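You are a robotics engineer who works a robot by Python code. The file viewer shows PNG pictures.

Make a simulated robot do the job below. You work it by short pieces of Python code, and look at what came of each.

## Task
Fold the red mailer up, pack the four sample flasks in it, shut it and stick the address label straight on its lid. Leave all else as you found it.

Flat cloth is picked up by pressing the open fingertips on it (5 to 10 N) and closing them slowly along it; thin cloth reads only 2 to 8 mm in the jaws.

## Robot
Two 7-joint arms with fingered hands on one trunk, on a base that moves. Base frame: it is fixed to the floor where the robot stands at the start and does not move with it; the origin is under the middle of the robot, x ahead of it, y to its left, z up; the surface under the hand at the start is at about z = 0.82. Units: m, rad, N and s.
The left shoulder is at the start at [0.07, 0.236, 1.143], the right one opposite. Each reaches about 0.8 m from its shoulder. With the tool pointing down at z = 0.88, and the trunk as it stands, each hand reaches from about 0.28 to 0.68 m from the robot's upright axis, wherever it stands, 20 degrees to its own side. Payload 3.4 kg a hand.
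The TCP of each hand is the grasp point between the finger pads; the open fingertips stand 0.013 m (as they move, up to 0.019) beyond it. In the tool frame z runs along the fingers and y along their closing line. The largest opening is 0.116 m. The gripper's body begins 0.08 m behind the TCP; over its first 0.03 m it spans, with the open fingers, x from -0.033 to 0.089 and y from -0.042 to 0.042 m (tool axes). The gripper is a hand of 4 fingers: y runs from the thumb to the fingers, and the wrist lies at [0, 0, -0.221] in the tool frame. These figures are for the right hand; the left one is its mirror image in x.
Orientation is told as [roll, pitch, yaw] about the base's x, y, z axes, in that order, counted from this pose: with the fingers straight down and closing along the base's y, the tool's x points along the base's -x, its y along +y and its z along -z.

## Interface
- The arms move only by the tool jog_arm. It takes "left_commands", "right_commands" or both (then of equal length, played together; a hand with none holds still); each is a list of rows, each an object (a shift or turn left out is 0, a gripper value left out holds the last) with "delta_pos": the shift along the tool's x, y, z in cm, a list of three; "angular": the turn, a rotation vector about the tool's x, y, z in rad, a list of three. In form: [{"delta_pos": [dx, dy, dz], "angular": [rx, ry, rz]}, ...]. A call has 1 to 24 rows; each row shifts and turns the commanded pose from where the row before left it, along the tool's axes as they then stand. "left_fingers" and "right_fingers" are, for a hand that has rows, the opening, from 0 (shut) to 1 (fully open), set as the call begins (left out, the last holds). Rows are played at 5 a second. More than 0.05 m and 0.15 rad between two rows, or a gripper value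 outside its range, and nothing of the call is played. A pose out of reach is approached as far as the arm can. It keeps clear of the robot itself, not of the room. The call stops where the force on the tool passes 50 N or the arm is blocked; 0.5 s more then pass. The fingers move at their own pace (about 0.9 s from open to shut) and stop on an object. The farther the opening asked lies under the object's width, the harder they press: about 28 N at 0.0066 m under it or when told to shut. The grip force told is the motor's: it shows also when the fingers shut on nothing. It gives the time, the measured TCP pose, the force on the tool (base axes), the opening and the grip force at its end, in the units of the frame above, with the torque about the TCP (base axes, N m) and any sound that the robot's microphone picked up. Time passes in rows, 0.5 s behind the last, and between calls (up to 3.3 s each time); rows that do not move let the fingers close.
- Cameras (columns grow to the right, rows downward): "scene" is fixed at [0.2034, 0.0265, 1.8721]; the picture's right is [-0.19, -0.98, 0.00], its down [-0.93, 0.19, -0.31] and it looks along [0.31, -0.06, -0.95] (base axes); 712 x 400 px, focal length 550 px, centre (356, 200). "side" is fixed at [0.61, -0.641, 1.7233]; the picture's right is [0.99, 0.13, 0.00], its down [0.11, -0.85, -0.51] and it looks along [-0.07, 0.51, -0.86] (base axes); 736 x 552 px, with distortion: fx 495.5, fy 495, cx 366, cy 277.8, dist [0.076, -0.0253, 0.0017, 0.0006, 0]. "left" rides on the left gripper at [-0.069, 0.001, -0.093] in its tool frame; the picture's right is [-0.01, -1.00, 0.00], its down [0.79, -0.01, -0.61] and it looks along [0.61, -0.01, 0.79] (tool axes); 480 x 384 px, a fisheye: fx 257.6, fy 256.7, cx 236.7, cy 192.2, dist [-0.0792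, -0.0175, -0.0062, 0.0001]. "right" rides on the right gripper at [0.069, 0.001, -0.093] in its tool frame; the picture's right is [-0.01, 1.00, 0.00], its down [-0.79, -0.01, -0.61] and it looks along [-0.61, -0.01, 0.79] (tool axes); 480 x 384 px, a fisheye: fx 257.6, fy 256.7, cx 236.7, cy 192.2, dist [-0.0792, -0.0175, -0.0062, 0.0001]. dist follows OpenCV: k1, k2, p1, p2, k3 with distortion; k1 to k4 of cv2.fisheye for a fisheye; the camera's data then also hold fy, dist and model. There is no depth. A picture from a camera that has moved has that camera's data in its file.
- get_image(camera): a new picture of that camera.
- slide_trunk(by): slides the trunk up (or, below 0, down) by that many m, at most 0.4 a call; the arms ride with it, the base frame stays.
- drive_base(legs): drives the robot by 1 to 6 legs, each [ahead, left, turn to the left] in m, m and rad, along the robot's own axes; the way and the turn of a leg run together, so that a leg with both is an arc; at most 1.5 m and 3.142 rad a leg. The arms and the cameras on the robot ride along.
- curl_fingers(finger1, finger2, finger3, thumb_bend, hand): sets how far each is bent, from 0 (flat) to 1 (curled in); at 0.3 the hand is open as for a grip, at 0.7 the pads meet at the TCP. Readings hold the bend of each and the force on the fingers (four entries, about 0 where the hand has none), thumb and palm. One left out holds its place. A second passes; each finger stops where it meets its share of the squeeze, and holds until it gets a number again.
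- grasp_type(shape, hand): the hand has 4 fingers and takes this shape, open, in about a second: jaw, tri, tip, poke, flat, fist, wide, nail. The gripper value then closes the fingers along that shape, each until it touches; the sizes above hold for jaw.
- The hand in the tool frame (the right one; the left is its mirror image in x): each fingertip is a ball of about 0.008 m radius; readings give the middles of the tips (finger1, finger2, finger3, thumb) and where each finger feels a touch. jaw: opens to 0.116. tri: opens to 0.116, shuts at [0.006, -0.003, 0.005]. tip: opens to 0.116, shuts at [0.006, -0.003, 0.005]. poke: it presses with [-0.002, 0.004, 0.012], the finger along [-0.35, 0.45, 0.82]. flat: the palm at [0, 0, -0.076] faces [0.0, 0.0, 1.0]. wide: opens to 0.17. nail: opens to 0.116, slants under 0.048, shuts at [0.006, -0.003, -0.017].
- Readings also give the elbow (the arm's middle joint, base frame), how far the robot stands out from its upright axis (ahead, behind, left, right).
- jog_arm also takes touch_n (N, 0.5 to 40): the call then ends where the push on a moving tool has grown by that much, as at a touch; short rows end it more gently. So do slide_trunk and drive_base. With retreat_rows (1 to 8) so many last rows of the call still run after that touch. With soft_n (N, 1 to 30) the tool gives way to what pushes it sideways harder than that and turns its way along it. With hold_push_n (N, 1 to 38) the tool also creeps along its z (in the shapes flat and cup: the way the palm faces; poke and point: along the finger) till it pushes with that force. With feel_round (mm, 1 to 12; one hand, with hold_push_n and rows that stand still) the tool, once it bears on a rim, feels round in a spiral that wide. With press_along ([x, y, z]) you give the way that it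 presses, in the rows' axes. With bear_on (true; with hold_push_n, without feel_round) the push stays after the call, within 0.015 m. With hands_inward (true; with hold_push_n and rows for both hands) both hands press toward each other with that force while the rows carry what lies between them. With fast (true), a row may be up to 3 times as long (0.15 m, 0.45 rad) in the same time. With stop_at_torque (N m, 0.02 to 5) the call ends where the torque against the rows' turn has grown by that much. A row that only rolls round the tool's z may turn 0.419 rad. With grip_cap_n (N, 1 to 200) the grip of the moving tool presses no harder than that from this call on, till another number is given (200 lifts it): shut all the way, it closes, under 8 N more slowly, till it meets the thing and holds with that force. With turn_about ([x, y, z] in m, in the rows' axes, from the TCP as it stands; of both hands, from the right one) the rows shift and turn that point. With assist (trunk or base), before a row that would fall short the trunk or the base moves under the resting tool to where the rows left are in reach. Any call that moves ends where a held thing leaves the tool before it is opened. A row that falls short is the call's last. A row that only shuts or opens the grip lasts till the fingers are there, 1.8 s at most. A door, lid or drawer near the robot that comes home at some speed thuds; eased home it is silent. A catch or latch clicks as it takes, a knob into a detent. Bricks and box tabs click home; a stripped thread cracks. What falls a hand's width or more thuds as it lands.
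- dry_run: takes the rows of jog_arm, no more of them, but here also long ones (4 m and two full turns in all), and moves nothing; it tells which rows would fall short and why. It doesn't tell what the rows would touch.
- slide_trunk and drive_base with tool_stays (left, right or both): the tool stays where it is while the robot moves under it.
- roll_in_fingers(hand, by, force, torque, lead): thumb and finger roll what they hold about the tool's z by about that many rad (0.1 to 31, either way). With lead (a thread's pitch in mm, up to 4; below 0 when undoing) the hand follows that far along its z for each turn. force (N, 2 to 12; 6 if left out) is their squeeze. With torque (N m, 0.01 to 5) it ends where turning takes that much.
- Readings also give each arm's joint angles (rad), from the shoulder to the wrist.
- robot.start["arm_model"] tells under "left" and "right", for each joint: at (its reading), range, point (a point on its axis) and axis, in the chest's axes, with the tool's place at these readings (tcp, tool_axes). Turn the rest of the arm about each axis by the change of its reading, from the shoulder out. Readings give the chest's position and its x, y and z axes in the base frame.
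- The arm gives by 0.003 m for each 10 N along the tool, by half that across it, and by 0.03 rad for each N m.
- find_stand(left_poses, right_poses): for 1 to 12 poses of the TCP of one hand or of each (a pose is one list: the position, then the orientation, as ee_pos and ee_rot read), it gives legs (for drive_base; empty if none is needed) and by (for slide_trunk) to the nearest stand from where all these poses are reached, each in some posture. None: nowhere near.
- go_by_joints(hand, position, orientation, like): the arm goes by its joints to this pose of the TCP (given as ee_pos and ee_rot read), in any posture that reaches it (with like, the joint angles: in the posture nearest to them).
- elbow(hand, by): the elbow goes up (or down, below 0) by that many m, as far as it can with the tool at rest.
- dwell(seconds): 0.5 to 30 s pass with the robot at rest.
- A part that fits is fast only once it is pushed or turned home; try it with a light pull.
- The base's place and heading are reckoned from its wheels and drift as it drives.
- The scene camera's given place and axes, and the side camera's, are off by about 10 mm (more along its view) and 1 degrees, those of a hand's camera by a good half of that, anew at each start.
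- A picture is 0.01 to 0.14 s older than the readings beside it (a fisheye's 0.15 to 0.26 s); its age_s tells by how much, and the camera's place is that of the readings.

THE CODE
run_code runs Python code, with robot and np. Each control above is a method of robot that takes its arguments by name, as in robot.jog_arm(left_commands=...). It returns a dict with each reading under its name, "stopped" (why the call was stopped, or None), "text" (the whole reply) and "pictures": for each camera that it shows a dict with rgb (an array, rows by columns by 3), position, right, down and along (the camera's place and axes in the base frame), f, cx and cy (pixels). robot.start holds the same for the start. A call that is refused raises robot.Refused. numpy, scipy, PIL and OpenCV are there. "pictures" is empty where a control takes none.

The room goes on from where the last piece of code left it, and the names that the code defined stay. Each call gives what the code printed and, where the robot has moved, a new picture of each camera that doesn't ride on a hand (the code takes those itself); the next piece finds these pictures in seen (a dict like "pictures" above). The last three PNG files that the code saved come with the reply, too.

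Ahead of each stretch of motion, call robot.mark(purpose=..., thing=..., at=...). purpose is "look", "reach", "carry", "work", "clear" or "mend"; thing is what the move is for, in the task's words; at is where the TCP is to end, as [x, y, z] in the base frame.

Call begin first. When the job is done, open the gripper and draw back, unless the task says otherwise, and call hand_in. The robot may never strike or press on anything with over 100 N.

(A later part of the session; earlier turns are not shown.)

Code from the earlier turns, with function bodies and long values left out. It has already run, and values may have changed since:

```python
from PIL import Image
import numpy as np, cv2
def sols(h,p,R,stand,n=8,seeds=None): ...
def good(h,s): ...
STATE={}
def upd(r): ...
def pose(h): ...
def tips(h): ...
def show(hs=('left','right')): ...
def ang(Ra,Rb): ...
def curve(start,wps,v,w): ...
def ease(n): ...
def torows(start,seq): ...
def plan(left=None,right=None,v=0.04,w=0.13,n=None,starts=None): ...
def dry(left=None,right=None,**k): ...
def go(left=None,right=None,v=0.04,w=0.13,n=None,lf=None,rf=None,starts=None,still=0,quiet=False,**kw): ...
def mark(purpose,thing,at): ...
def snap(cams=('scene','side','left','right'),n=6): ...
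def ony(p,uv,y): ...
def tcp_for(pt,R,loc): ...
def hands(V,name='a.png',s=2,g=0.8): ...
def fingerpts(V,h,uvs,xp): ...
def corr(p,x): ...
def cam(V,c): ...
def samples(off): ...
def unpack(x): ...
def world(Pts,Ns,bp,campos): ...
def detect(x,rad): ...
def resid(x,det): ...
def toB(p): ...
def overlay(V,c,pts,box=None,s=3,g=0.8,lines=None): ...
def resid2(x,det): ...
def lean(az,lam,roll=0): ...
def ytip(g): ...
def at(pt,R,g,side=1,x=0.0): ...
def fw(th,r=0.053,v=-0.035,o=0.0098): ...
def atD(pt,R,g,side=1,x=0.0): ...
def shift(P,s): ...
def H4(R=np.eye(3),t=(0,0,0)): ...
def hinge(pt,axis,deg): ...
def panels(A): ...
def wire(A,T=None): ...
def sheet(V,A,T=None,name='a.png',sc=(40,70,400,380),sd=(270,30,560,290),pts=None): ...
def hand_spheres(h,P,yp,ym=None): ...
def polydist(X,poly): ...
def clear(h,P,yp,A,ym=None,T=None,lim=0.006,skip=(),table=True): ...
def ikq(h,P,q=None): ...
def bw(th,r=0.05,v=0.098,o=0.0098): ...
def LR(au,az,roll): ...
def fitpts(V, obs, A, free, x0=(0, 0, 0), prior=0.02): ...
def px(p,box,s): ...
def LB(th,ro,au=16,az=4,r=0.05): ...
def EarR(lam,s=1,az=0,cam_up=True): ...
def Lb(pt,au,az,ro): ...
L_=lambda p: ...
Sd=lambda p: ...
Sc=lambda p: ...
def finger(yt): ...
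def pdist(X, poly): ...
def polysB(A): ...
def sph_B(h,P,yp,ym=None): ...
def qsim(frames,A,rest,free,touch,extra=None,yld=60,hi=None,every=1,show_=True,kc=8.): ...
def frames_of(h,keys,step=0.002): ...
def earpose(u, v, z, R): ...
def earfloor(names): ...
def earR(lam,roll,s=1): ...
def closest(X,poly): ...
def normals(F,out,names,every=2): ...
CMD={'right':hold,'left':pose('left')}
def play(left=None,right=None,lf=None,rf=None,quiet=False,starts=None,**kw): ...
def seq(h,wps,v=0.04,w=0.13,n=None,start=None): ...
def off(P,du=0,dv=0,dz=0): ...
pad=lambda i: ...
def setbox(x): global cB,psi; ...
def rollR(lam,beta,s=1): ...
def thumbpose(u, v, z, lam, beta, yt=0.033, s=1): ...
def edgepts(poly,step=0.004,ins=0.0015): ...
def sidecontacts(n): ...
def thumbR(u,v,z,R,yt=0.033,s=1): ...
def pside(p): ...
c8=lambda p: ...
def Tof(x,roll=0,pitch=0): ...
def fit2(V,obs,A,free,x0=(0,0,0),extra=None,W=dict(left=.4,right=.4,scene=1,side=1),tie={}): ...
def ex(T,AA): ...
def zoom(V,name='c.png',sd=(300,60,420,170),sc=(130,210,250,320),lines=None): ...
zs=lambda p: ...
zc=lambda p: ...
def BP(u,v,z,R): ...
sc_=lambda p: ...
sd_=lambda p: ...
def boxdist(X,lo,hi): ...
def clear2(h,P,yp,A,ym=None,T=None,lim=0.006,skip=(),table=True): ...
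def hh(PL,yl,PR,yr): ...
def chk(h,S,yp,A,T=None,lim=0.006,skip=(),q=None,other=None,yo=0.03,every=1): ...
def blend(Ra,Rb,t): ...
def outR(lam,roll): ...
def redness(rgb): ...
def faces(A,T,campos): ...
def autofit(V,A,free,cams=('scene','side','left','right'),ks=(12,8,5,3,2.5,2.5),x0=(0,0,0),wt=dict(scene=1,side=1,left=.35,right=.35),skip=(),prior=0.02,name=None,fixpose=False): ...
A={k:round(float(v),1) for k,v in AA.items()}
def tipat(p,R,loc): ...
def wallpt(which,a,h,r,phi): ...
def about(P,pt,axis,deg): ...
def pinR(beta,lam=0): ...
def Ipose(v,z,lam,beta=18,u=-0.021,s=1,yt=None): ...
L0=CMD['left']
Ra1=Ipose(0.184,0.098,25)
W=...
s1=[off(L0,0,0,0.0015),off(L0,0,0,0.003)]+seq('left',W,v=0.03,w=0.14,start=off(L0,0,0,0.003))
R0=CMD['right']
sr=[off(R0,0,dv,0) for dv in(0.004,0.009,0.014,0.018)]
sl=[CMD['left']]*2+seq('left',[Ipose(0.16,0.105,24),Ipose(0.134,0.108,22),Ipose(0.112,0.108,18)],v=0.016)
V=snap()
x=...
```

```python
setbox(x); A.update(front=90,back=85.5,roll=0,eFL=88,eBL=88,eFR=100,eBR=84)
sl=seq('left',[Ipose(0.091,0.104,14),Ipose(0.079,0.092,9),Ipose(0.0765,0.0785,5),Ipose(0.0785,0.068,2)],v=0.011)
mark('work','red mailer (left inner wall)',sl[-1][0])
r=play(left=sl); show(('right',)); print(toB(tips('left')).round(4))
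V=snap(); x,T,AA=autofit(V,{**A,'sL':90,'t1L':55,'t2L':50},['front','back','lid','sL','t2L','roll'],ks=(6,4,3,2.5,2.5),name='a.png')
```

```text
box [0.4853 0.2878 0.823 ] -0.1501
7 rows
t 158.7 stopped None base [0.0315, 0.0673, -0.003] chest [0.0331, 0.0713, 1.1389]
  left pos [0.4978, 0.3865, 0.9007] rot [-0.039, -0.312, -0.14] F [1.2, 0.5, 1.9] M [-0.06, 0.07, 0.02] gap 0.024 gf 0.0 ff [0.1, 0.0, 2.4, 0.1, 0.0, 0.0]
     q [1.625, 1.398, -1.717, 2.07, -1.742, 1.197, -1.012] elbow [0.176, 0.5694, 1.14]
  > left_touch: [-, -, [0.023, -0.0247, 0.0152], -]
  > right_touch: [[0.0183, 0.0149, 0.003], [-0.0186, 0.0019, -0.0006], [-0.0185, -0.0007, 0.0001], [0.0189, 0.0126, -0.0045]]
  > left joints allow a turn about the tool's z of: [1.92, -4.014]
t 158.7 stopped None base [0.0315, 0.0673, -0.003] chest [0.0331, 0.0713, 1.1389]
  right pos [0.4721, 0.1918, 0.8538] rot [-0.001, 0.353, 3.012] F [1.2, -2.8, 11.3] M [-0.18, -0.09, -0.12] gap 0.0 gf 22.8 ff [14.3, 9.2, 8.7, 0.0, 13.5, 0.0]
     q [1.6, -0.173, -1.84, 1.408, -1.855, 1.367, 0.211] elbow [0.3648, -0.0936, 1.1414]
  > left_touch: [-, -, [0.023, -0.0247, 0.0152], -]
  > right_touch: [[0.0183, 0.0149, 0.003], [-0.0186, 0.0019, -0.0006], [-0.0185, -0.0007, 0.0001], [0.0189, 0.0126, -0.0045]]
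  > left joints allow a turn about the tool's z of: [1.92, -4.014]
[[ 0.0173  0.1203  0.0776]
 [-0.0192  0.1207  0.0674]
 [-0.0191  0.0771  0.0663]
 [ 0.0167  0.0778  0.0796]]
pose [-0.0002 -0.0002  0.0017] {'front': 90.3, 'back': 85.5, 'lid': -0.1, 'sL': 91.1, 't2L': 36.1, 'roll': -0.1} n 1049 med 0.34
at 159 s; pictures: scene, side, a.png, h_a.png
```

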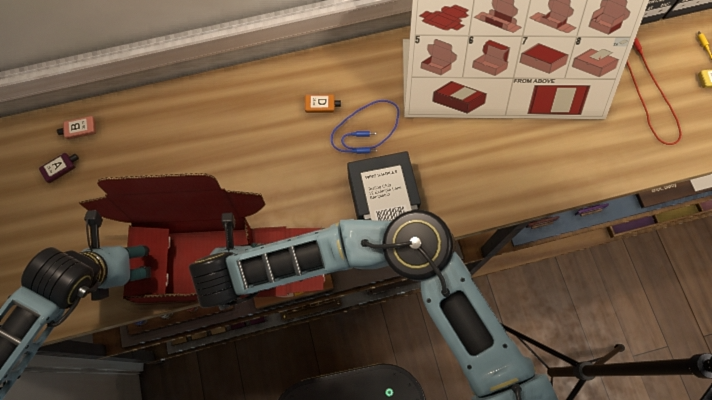

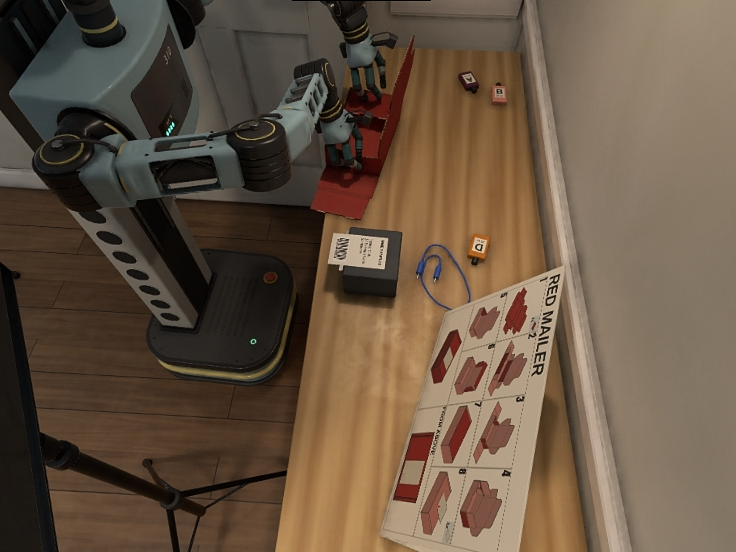

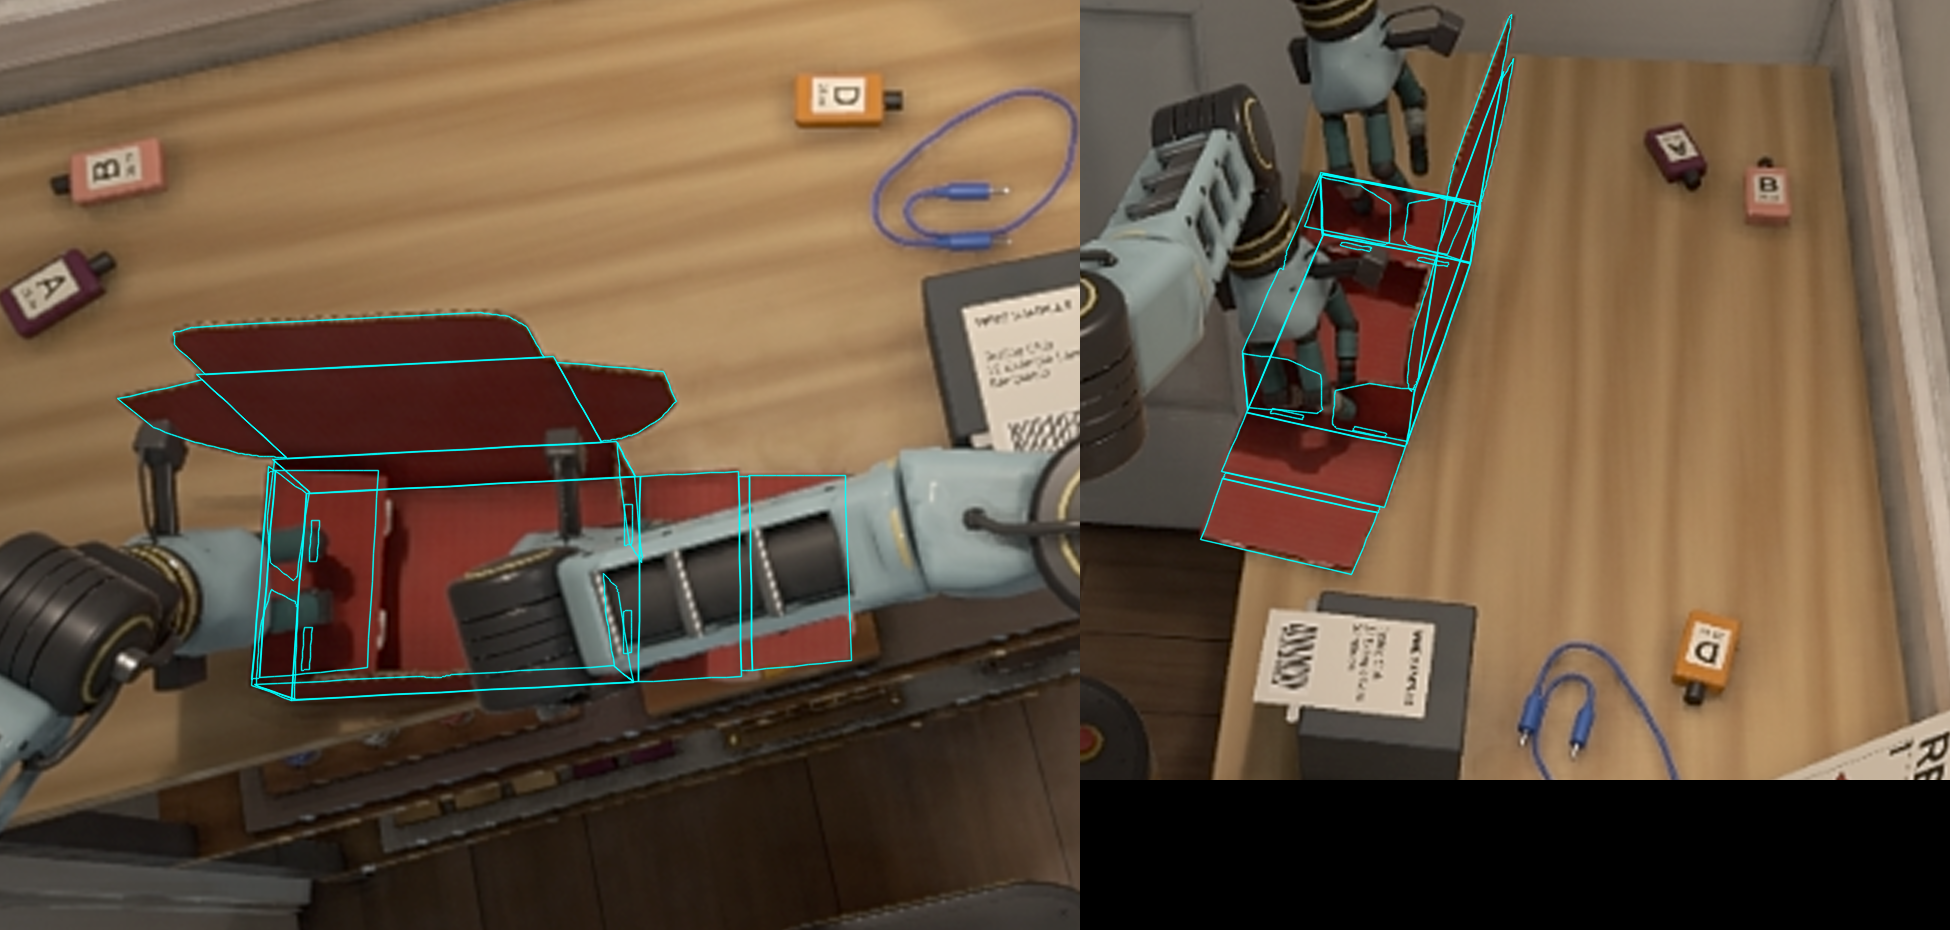

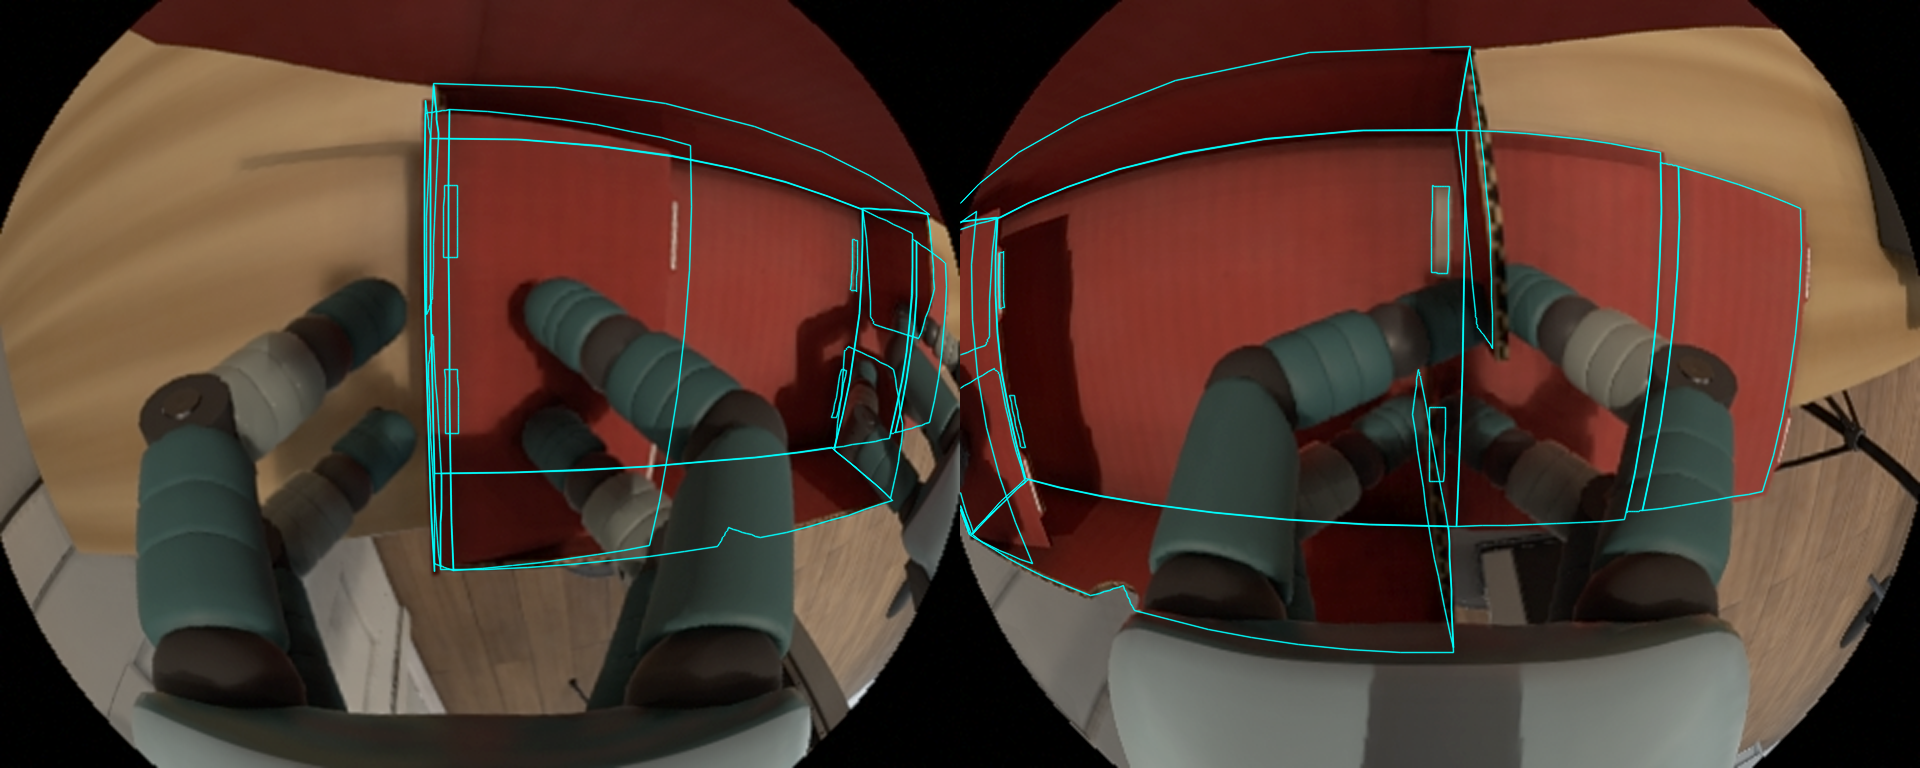

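```python
setbox(x)
sl=seq('left',[Ipose(0.0785,0.052,0.5),Ipose(0.079,0.031,0)],v=0.005)
mark('work','red mailer (left inner wall)',sl[-1][0])
r=play(left=sl,touch_n=18); show(('right',)); print(toB(tips('left')).round(4))
V=snap(); x,T,AA=autofit(V,{**A,'sL':90,'t1L':90,'t2L':66},['front','back','lid','sL','roll'],ks=(6,4,3,2.5,2.5),name='a.png')
```

```text
box [0.4851 0.2876 0.823 ] -0.1484
9 rows
t 161.0 stopped None base [0.0315, 0.0673, -0.003] chest [0.033, 0.071, 1.1389]
  left pos [0.4965, 0.3867, 0.8648] rot [-0.001, -0.311, -0.144] F [-1.3, -1.8, 2.4] M [-0.06, 0.07, 0.03] gap 0.0241 gf 0.0 ff [0.0, 0.1, 2.6, 0.0, 0.0, 0.0]
     q [1.553, 1.368, -1.758, 2.063, -1.852, 1.134, -0.956] elbow [0.185, 0.5651, 1.1317]
  > left_touch: [-, -, [0.0195, -0.0165, 0.0081], -]
  > right_touch: [[0.0183, 0.0141, 0.003], [-0.0191, 0.0015, -0.0006], [-0.0179, -0.0013, 0.0007], [0.0189, 0.0125, -0.0039]]
  > left joints allow a turn about the tool's z of: [1.92, -3.84]
t 161.0 stopped None base [0.0315, 0.0673, -0.003] chest [0.033, 0.071, 1.1389]
  right pos [0.472, 0.1917, 0.8537] rot [-0.001, 0.353, 3.012] F [1.1, -1.8, 10.8] M [-0.22, -0.09, -0.09] gap 0.0 gf 22.8 ff [14.2, 9.2, 8.6, 0.1, 13.4, 0.0]
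     q [1.6, -0.173, -1.84, 1.407, -1.855, 1.365, 0.211] elbow [0.3648, -0.0936, 1.1414]
  > left_touch: [-, -, [0.0195, -0.0165, 0.0081], -]
  > right_touch: [[0.0183, 0.0141, 0.003], [-0.0191, 0.0015, -0.0006], [-0.0179, -0.0013, 0.0007], [0.0189, 0.0125, -0.0039]]
  > left joints allow a turn about the tool's z of: [1.92, -3.84]
[[ 0.0163  0.1206  0.0425]
 [-0.0203  0.1211  0.0323]
 [-0.0202  0.0786  0.0309]
 [ 0.0159  0.0781  0.0429]]
pose [-0.     -0.0004 -0.0002] {'front': 91.2, 'back': 85.5, 'lid': 0.1, 'sL': 89.7, 'roll': -0.1} n 959 med 0.35
at 161 s; pictures: scene, side, a.png, h_a.png
```

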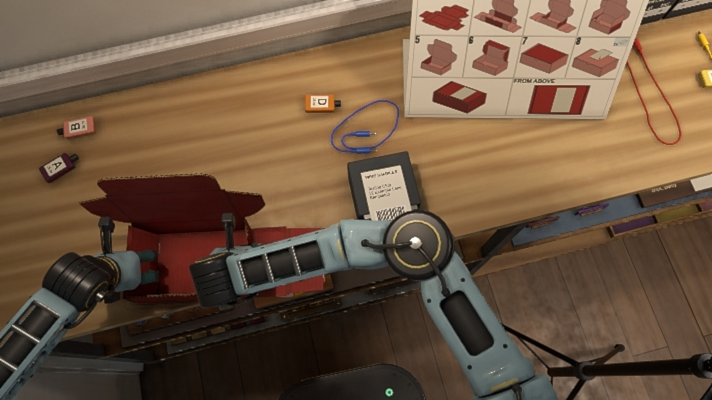

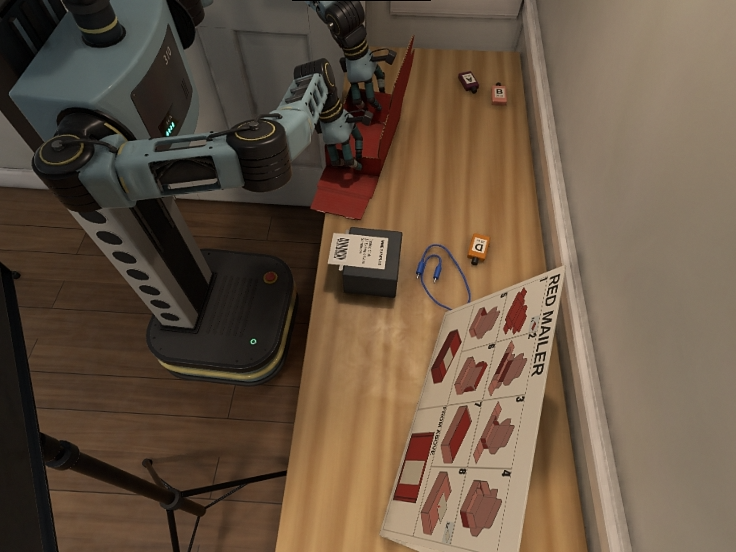

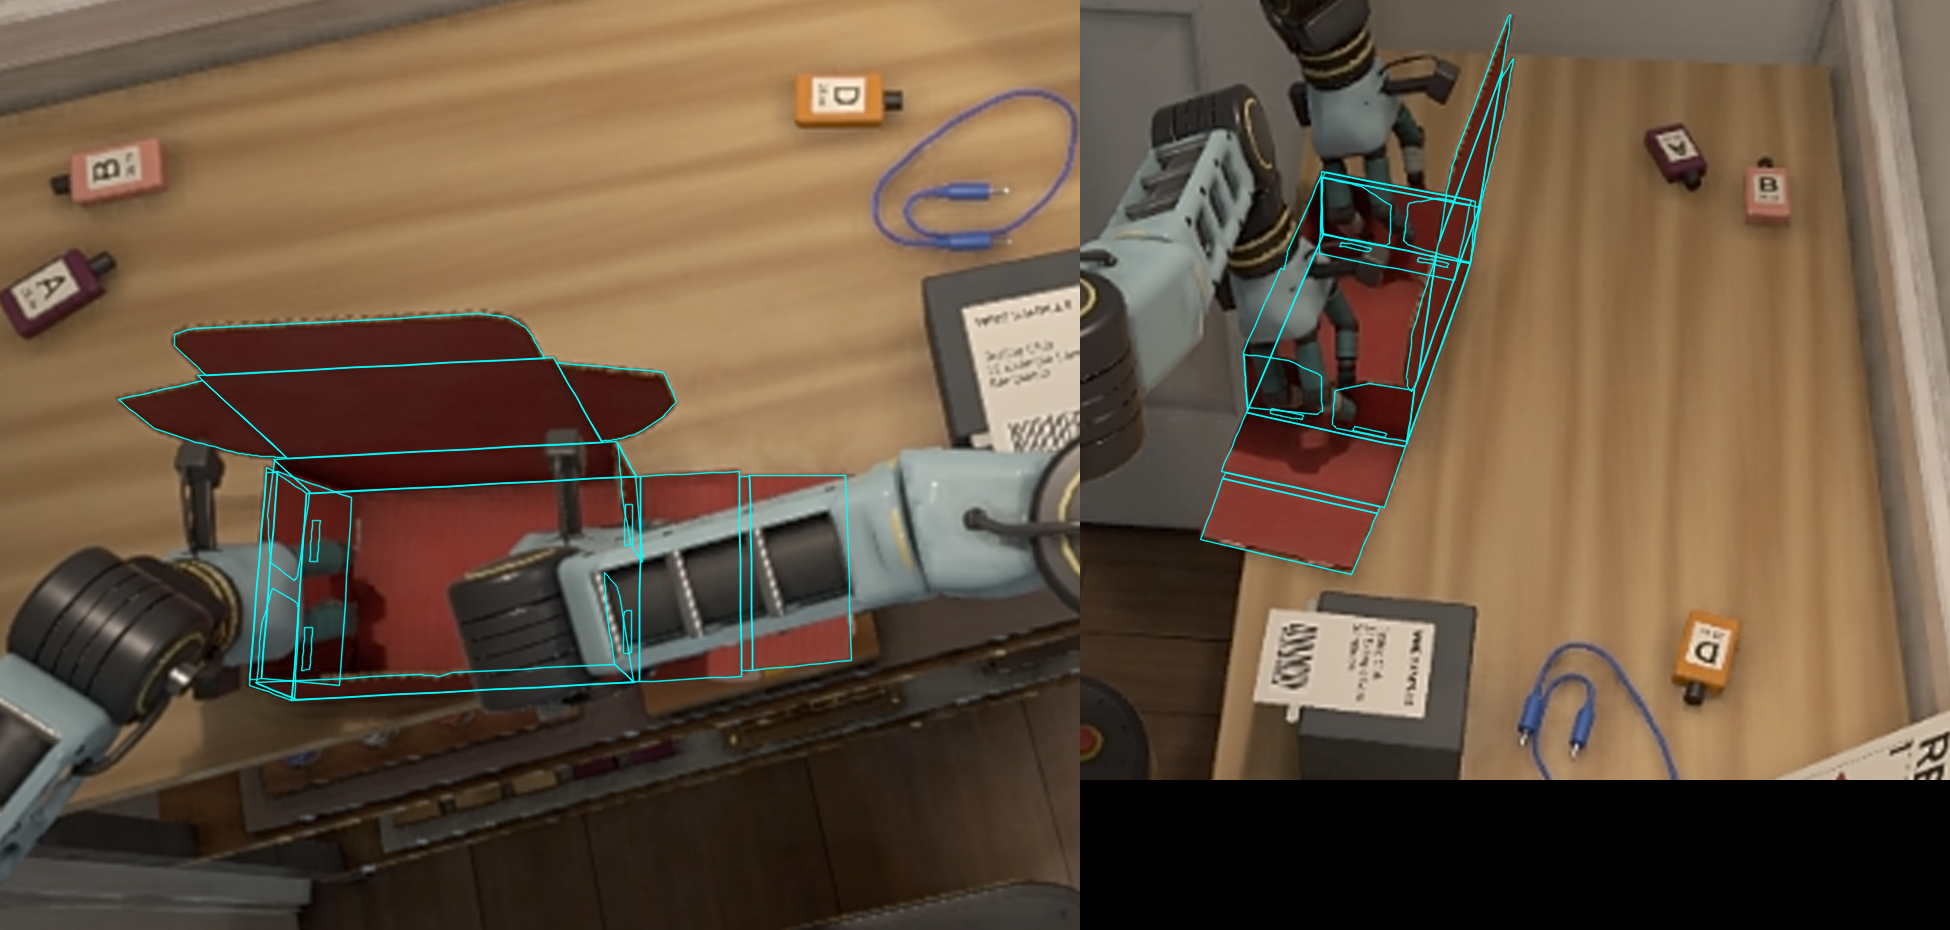

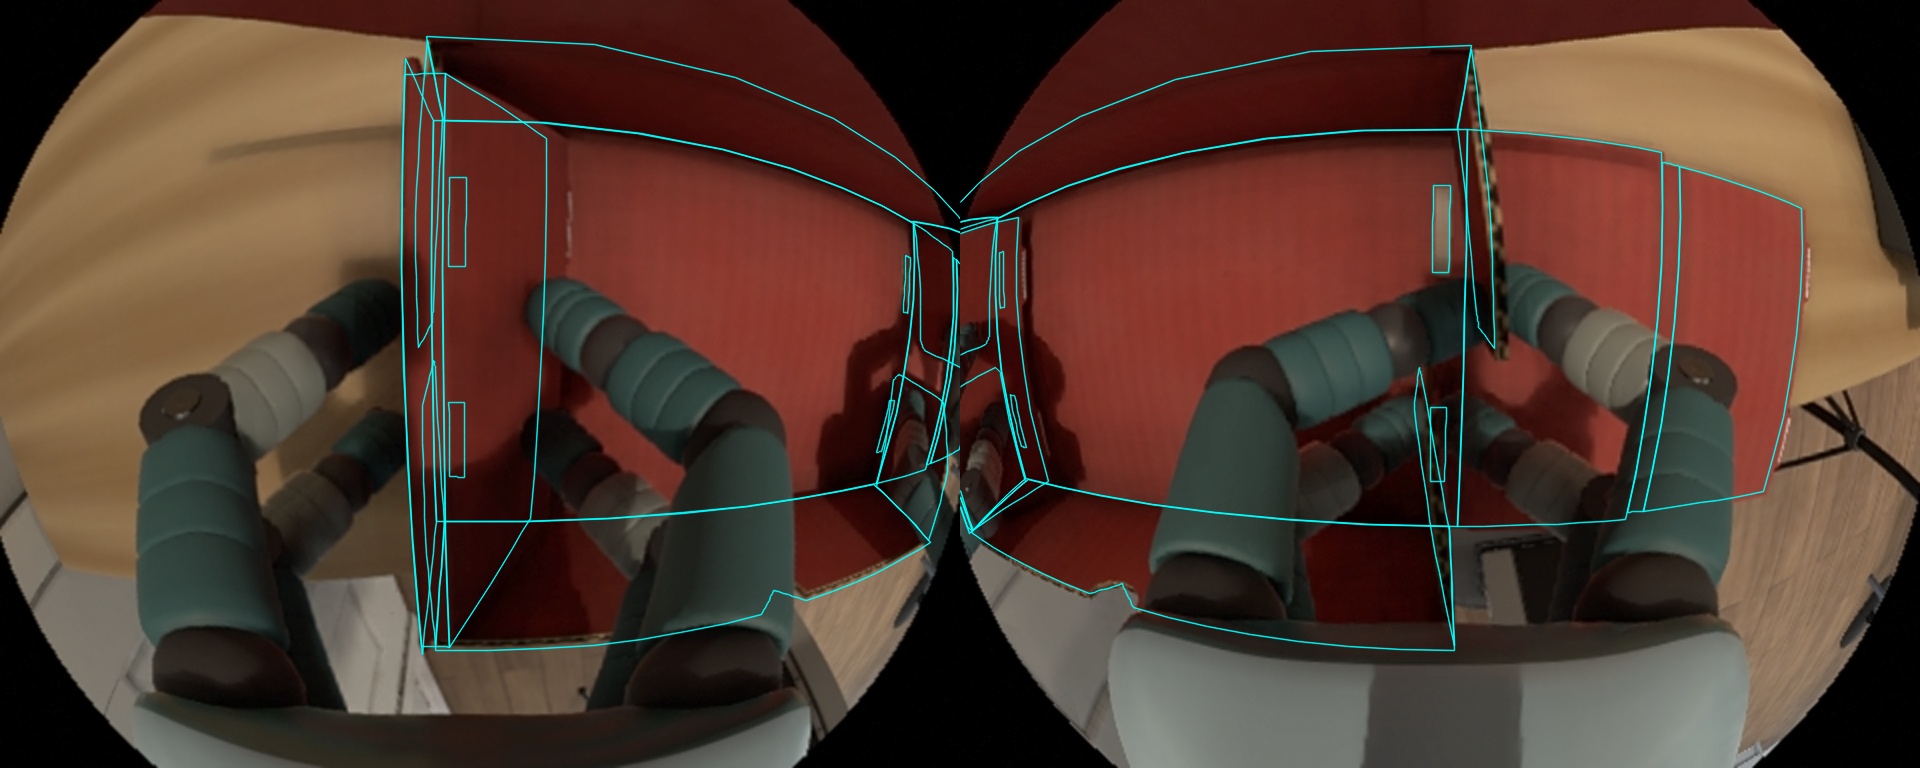

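```python
L0=CMD['left']
sl=[off(L0,0,dv,dz) for dv,dz in((0.002,-0.0005),(0.004,-0.001),(0.0055,-0.0015),(0.0065,-0.002))]; sl+=[sl[-1]]*4
mark('work','red mailer (left inner wall)',sl[-1][0])
r=play(left=sl,lf=0.0); show(('right',)); print(toB(tips('left')).round(4))
V=snap(); x,T,AA=autofit(V,{**A,'sL':90,'t1L':90,'t2L':88},['front','back','lid','sL','roll'],ks=(6,4,3,2.5,2.5),name='a.png')
```

```text
8 rows
t 162.6 stopped None base [0.0315, 0.0673, -0.003] chest [0.0333, 0.0716, 1.1389]
  left pos [0.497, 0.3949, 0.8611] rot [0.001, -0.311, -0.146] F [0.0, 0.9, 0.1] M [0.02, -0.04, -0.02] gap 0.0136 gf 25.9 ff [22.7, 21.0, 20.1, 0.1, 23.6, 0.0]
     q [1.545, 1.379, -1.761, 2.053, -1.855, 1.119, -0.977] elbow [0.1817, 0.5679, 1.1332]
  > left_mean force: [-0.05, -1.39, 0.98]
  > left_touch: [[-0.0189, 0.0041, 0.0025], [0.0193, 0.0037, 0.003], [0.0199, -0.0062, 0.0027], [-0.0188, -0.0037, 0.0016]]
  > right_mean force: [0.74, -1.6, 10.48]
  > right_touch: [[0.0182, 0.0144, 0.0035], [-0.0182, 0.0021, 0.0], [-0.0177, -0.0009, -0.0004], [0.0184, 0.0128, -0.0042]]
  > left joints allow a turn about the tool's z of: [1.92, -4.014]
t 162.6 stopped None base [0.0315, 0.0673, -0.003] chest [0.0333, 0.0716, 1.1389]
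  right pos [0.4719, 0.1921, 0.8536] rot [-0.001, 0.353, 3.011] F [0.6, -1.7, 10.3] M [-0.23, -0.1, -0.12] gap 0.0 gf 22.6 ff [14.0, 9.5, 8.7, 0.0, 13.2, 0.0]
     q [1.6, -0.173, -1.84, 1.408, -1.855, 1.365, 0.211] elbow [0.3648, -0.0936, 1.1414]
  > left_mean force: [-0.05, -1.39, 0.98]
  > left_touch: [[-0.0189, 0.0041, 0.0025], [0.0193, 0.0037, 0.003], [0.0199, -0.0062, 0.0027], [-0.0188, -0.0037, 0.0016]]
  > right_mean force: [0.74, -1.6, 10.48]
  > right_touch: [[0.0182, 0.0144, 0.0035], [-0.0182, 0.0021, 0.0], [-0.0177, -0.0009, -0.0004], [0.0184, 0.0128, -0.0042]]
  > left joints allow a turn about the tool's z of: [1.92, -4.014]
[[ 0.0151  0.117   0.042 ]
 [-0.021   0.1162  0.0292]
 [-0.0214  0.0976  0.0298]
 [ 0.0147  0.0986  0.0415]]
pose [-0.0008 -0.0001  0.0063] {'front': 90.6, 'back': 85.4, 'lid': 0.2, 'sL': 89.0, 'roll': -0.1} n 962 med 0.33
at 163 s; pictures: scene, side, a.png, h_a.png
```

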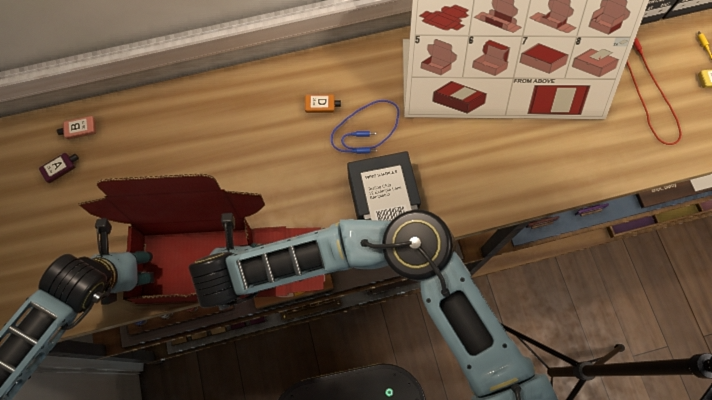

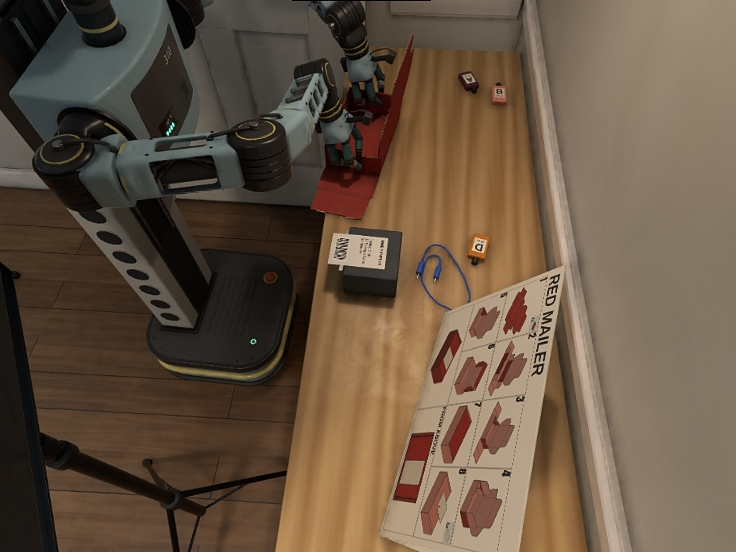

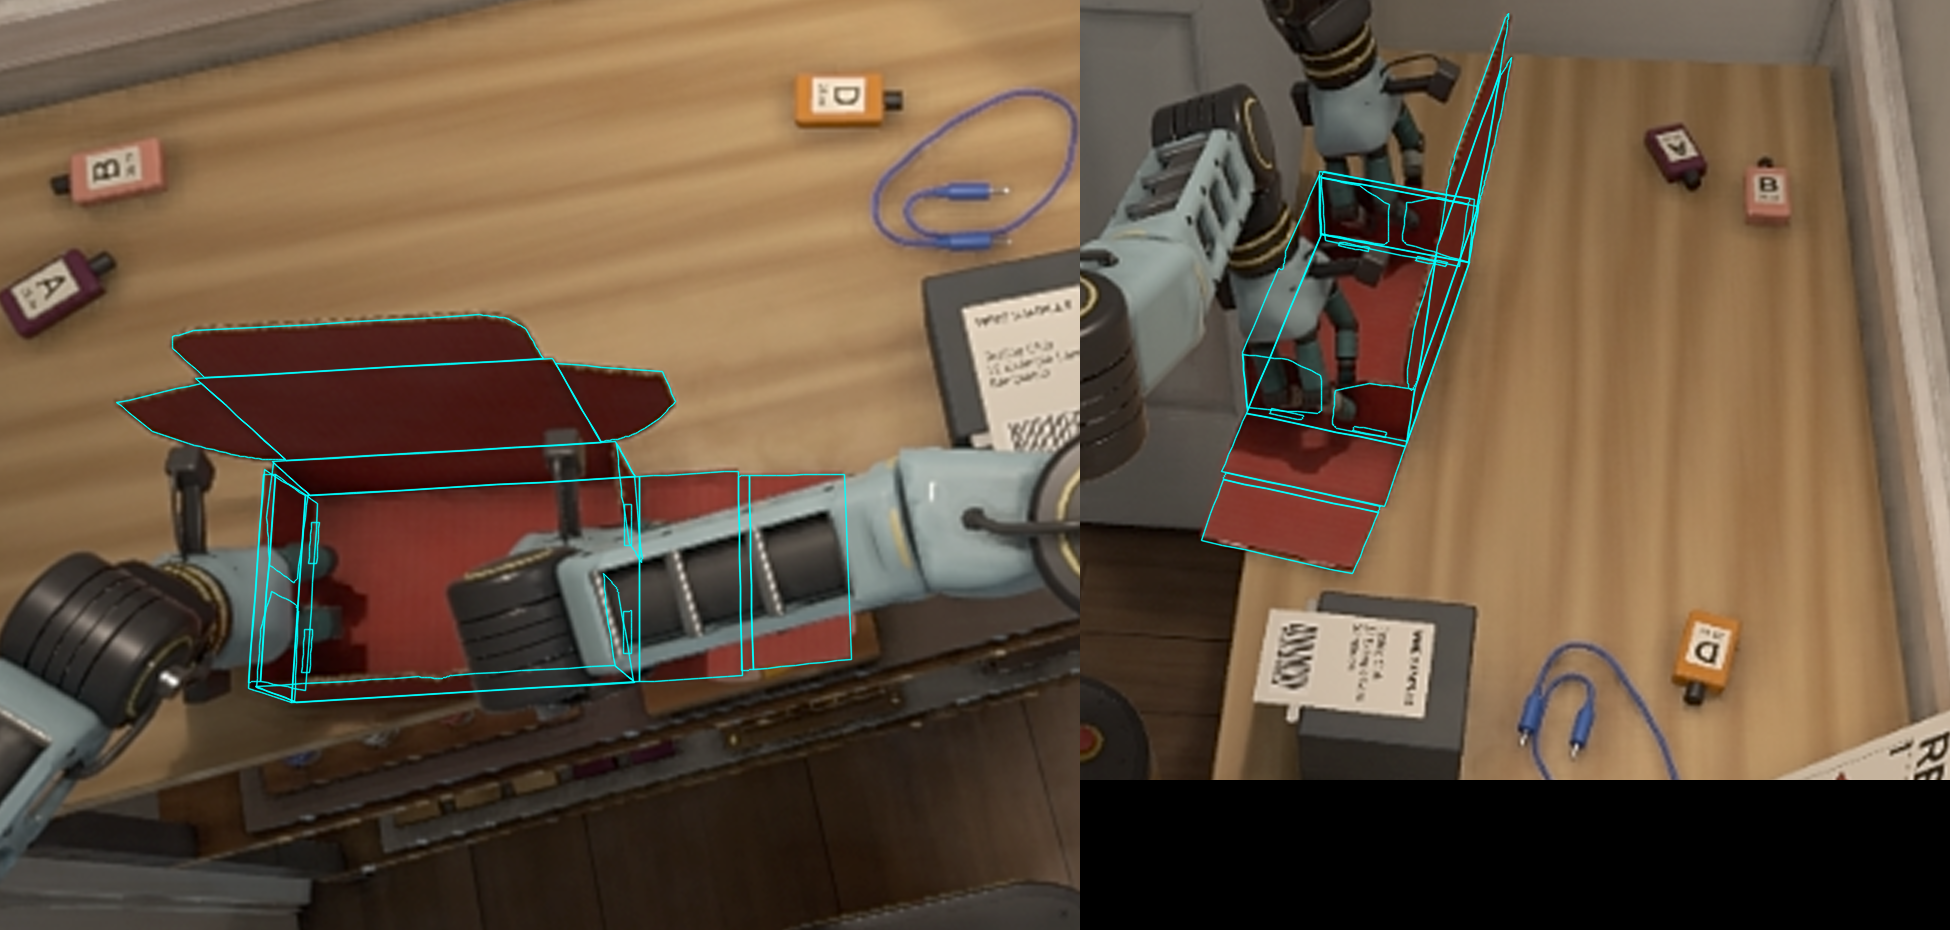

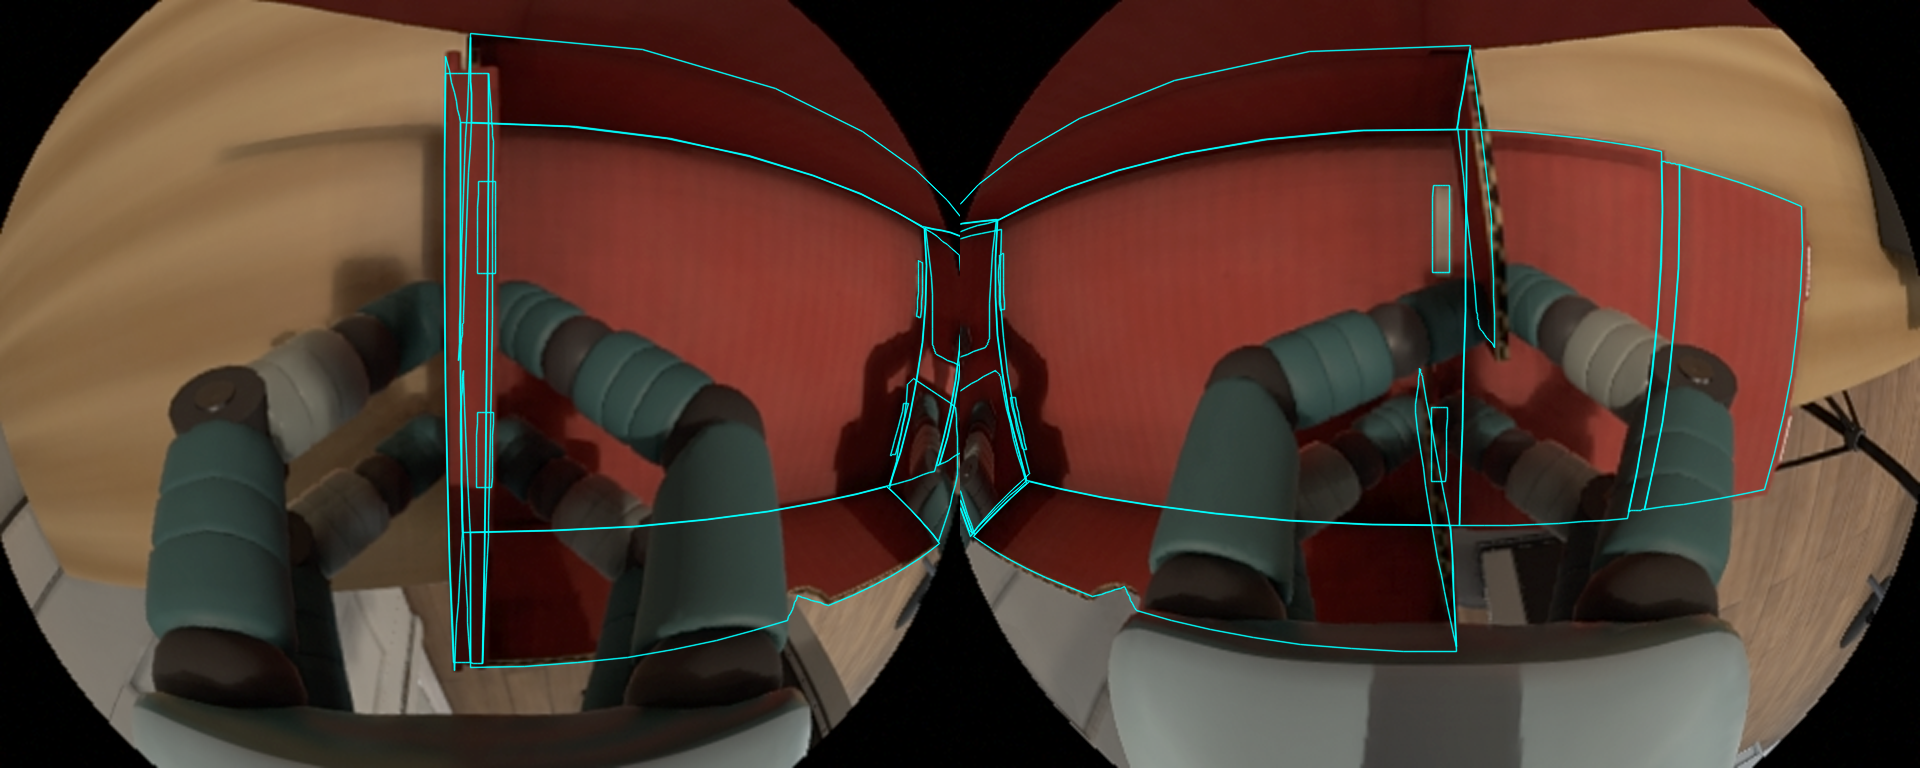

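```python
print(r['text']); print([k for k in r])
Image.fromarray(np.hstack([overlay(V,'left',None,(170,10,310,180),6,g=0.55),overlay(V,'right',None,(0,90,100,260),6,g=0.5)])).save('c.png')
zoom(V,'b.png',sd=(330,60,440,150),sc=(105,215,195,305))
```

```text
t: 162.6
left_ee_pos: [0.497, 0.3949, 0.8611]
left_ee_rot: [0.001, -0.311, -0.146]
left_wrist_force: [0.0, 0.9, 0.1]
left_mean force: [-0.05, -1.39, 0.98]
left_moment: [0.02, -0.04, -0.02]
left_finger_gap: 0.0136
left_grasp_force: 25.9
left_shape: wide
left_bend: [0.7, 0.7, 0.7, 0.66]
left_finger forces: [22.7, 21.0, 20.1, 0.1, 23.6, 0.0]
left_fingertips: [[-0.0195, 0.0091, 0.0022], [0.0188, 0.0084, 0.0033], [0.019, -0.0102, 0.0026], [-0.0189, -0.0093, 0.0025]]
left_touch: [[-0.0189, 0.0041, 0.0025], [0.0193, 0.0037, 0.003], [0.0199, -0.0062, 0.0027], [-0.0188, -0.0037, 0.0016]]
left_joint angles: [1.545, 1.379, -1.761, 2.053, -1.855, 1.119, -0.977]
left_elbow: [0.1817, 0.5679, 1.1332]
right_ee_pos: [0.4719, 0.1921, 0.8536]
right_ee_rot: [-0.001, 0.353, 3.011]
right_wrist_force: [0.6, -1.7, 10.3]
right_mean force: [0.74, -1.6, 10.48]
right_moment: [-0.23, -0.1, -0.12]
right_finger_gap: 0.0
right_grasp_force: 22.6
right_shape: fingers
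right_bend: [0.62, 0.71, 0.72, 0.83]
right_finger forces: [14.0, 9.5, 8.7, 0.0, 13.2, 0.0]
right_fingertips: [[0.0188, 0.0212, 0.0026], [-0.0193, 0.0083, -0.0001], [-0.019, -0.0061, -0.0017], [0.0179, 0.008, -0.0047]]
right_touch: [[0.0182, 0.0144, 0.0035], [-0.0182, 0.0021, 0.0], [-0.0177, -0.0009, -0.0004], [0.0184, 0.0128, -0.0042]]
right_joint angles: [1.6, -0.173, -1.84, 1.408, -1.855, 1.365, 0.211]
right_elbow: [0.3648, -0.0936, 1.1414]
left joints allow a turn about the tool's z of: [1.92, -4.014]
trunk travel left (down, up): [-0.646, 0.294]
robot x, y, heading: [0.0315, 0.0673, -0.003]
stands out: [0.523, 0.263, 0.567, 0.296]
chest position: [0.0333, 0.0716, 1.1389]
chest axes: [[1.0, -0.0006, -0.0016], [0.0006, 1.0, -0.0012], [0.0016, 0.0012, 1.0]]
['stopped', 'text', 't', 'left_ee_pos', 'left_ee_rot', 'left_wrist_force', 'left_mean force', 'left_moment', 'left_finger_gap', 'left_grasp_force', 'left_shape', 'left_bend', 'left_finger forces', 'left_fingertips', 'left_touch', 'left_joint angles', 'left_elbow', 'right_ee_pos', 'right_ee_rot', 'right_wrist_force', 'right_mean force', 'right_moment', 'right_finger_gap', 'right_grasp_force', 'right_shape', 'right_bend', 'right_finger forces', 'right_fingertips', 'right_touch', 'right_joint angles', 'right_elbow', "left joints allow a turn about the tool's z of", 'trunk travel left (down, up)', 'robot x, y, heading', 'stands out', 'chest position', 'chest axes', 'pictures']
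at 163 s; pictures: c.png, b.png
```

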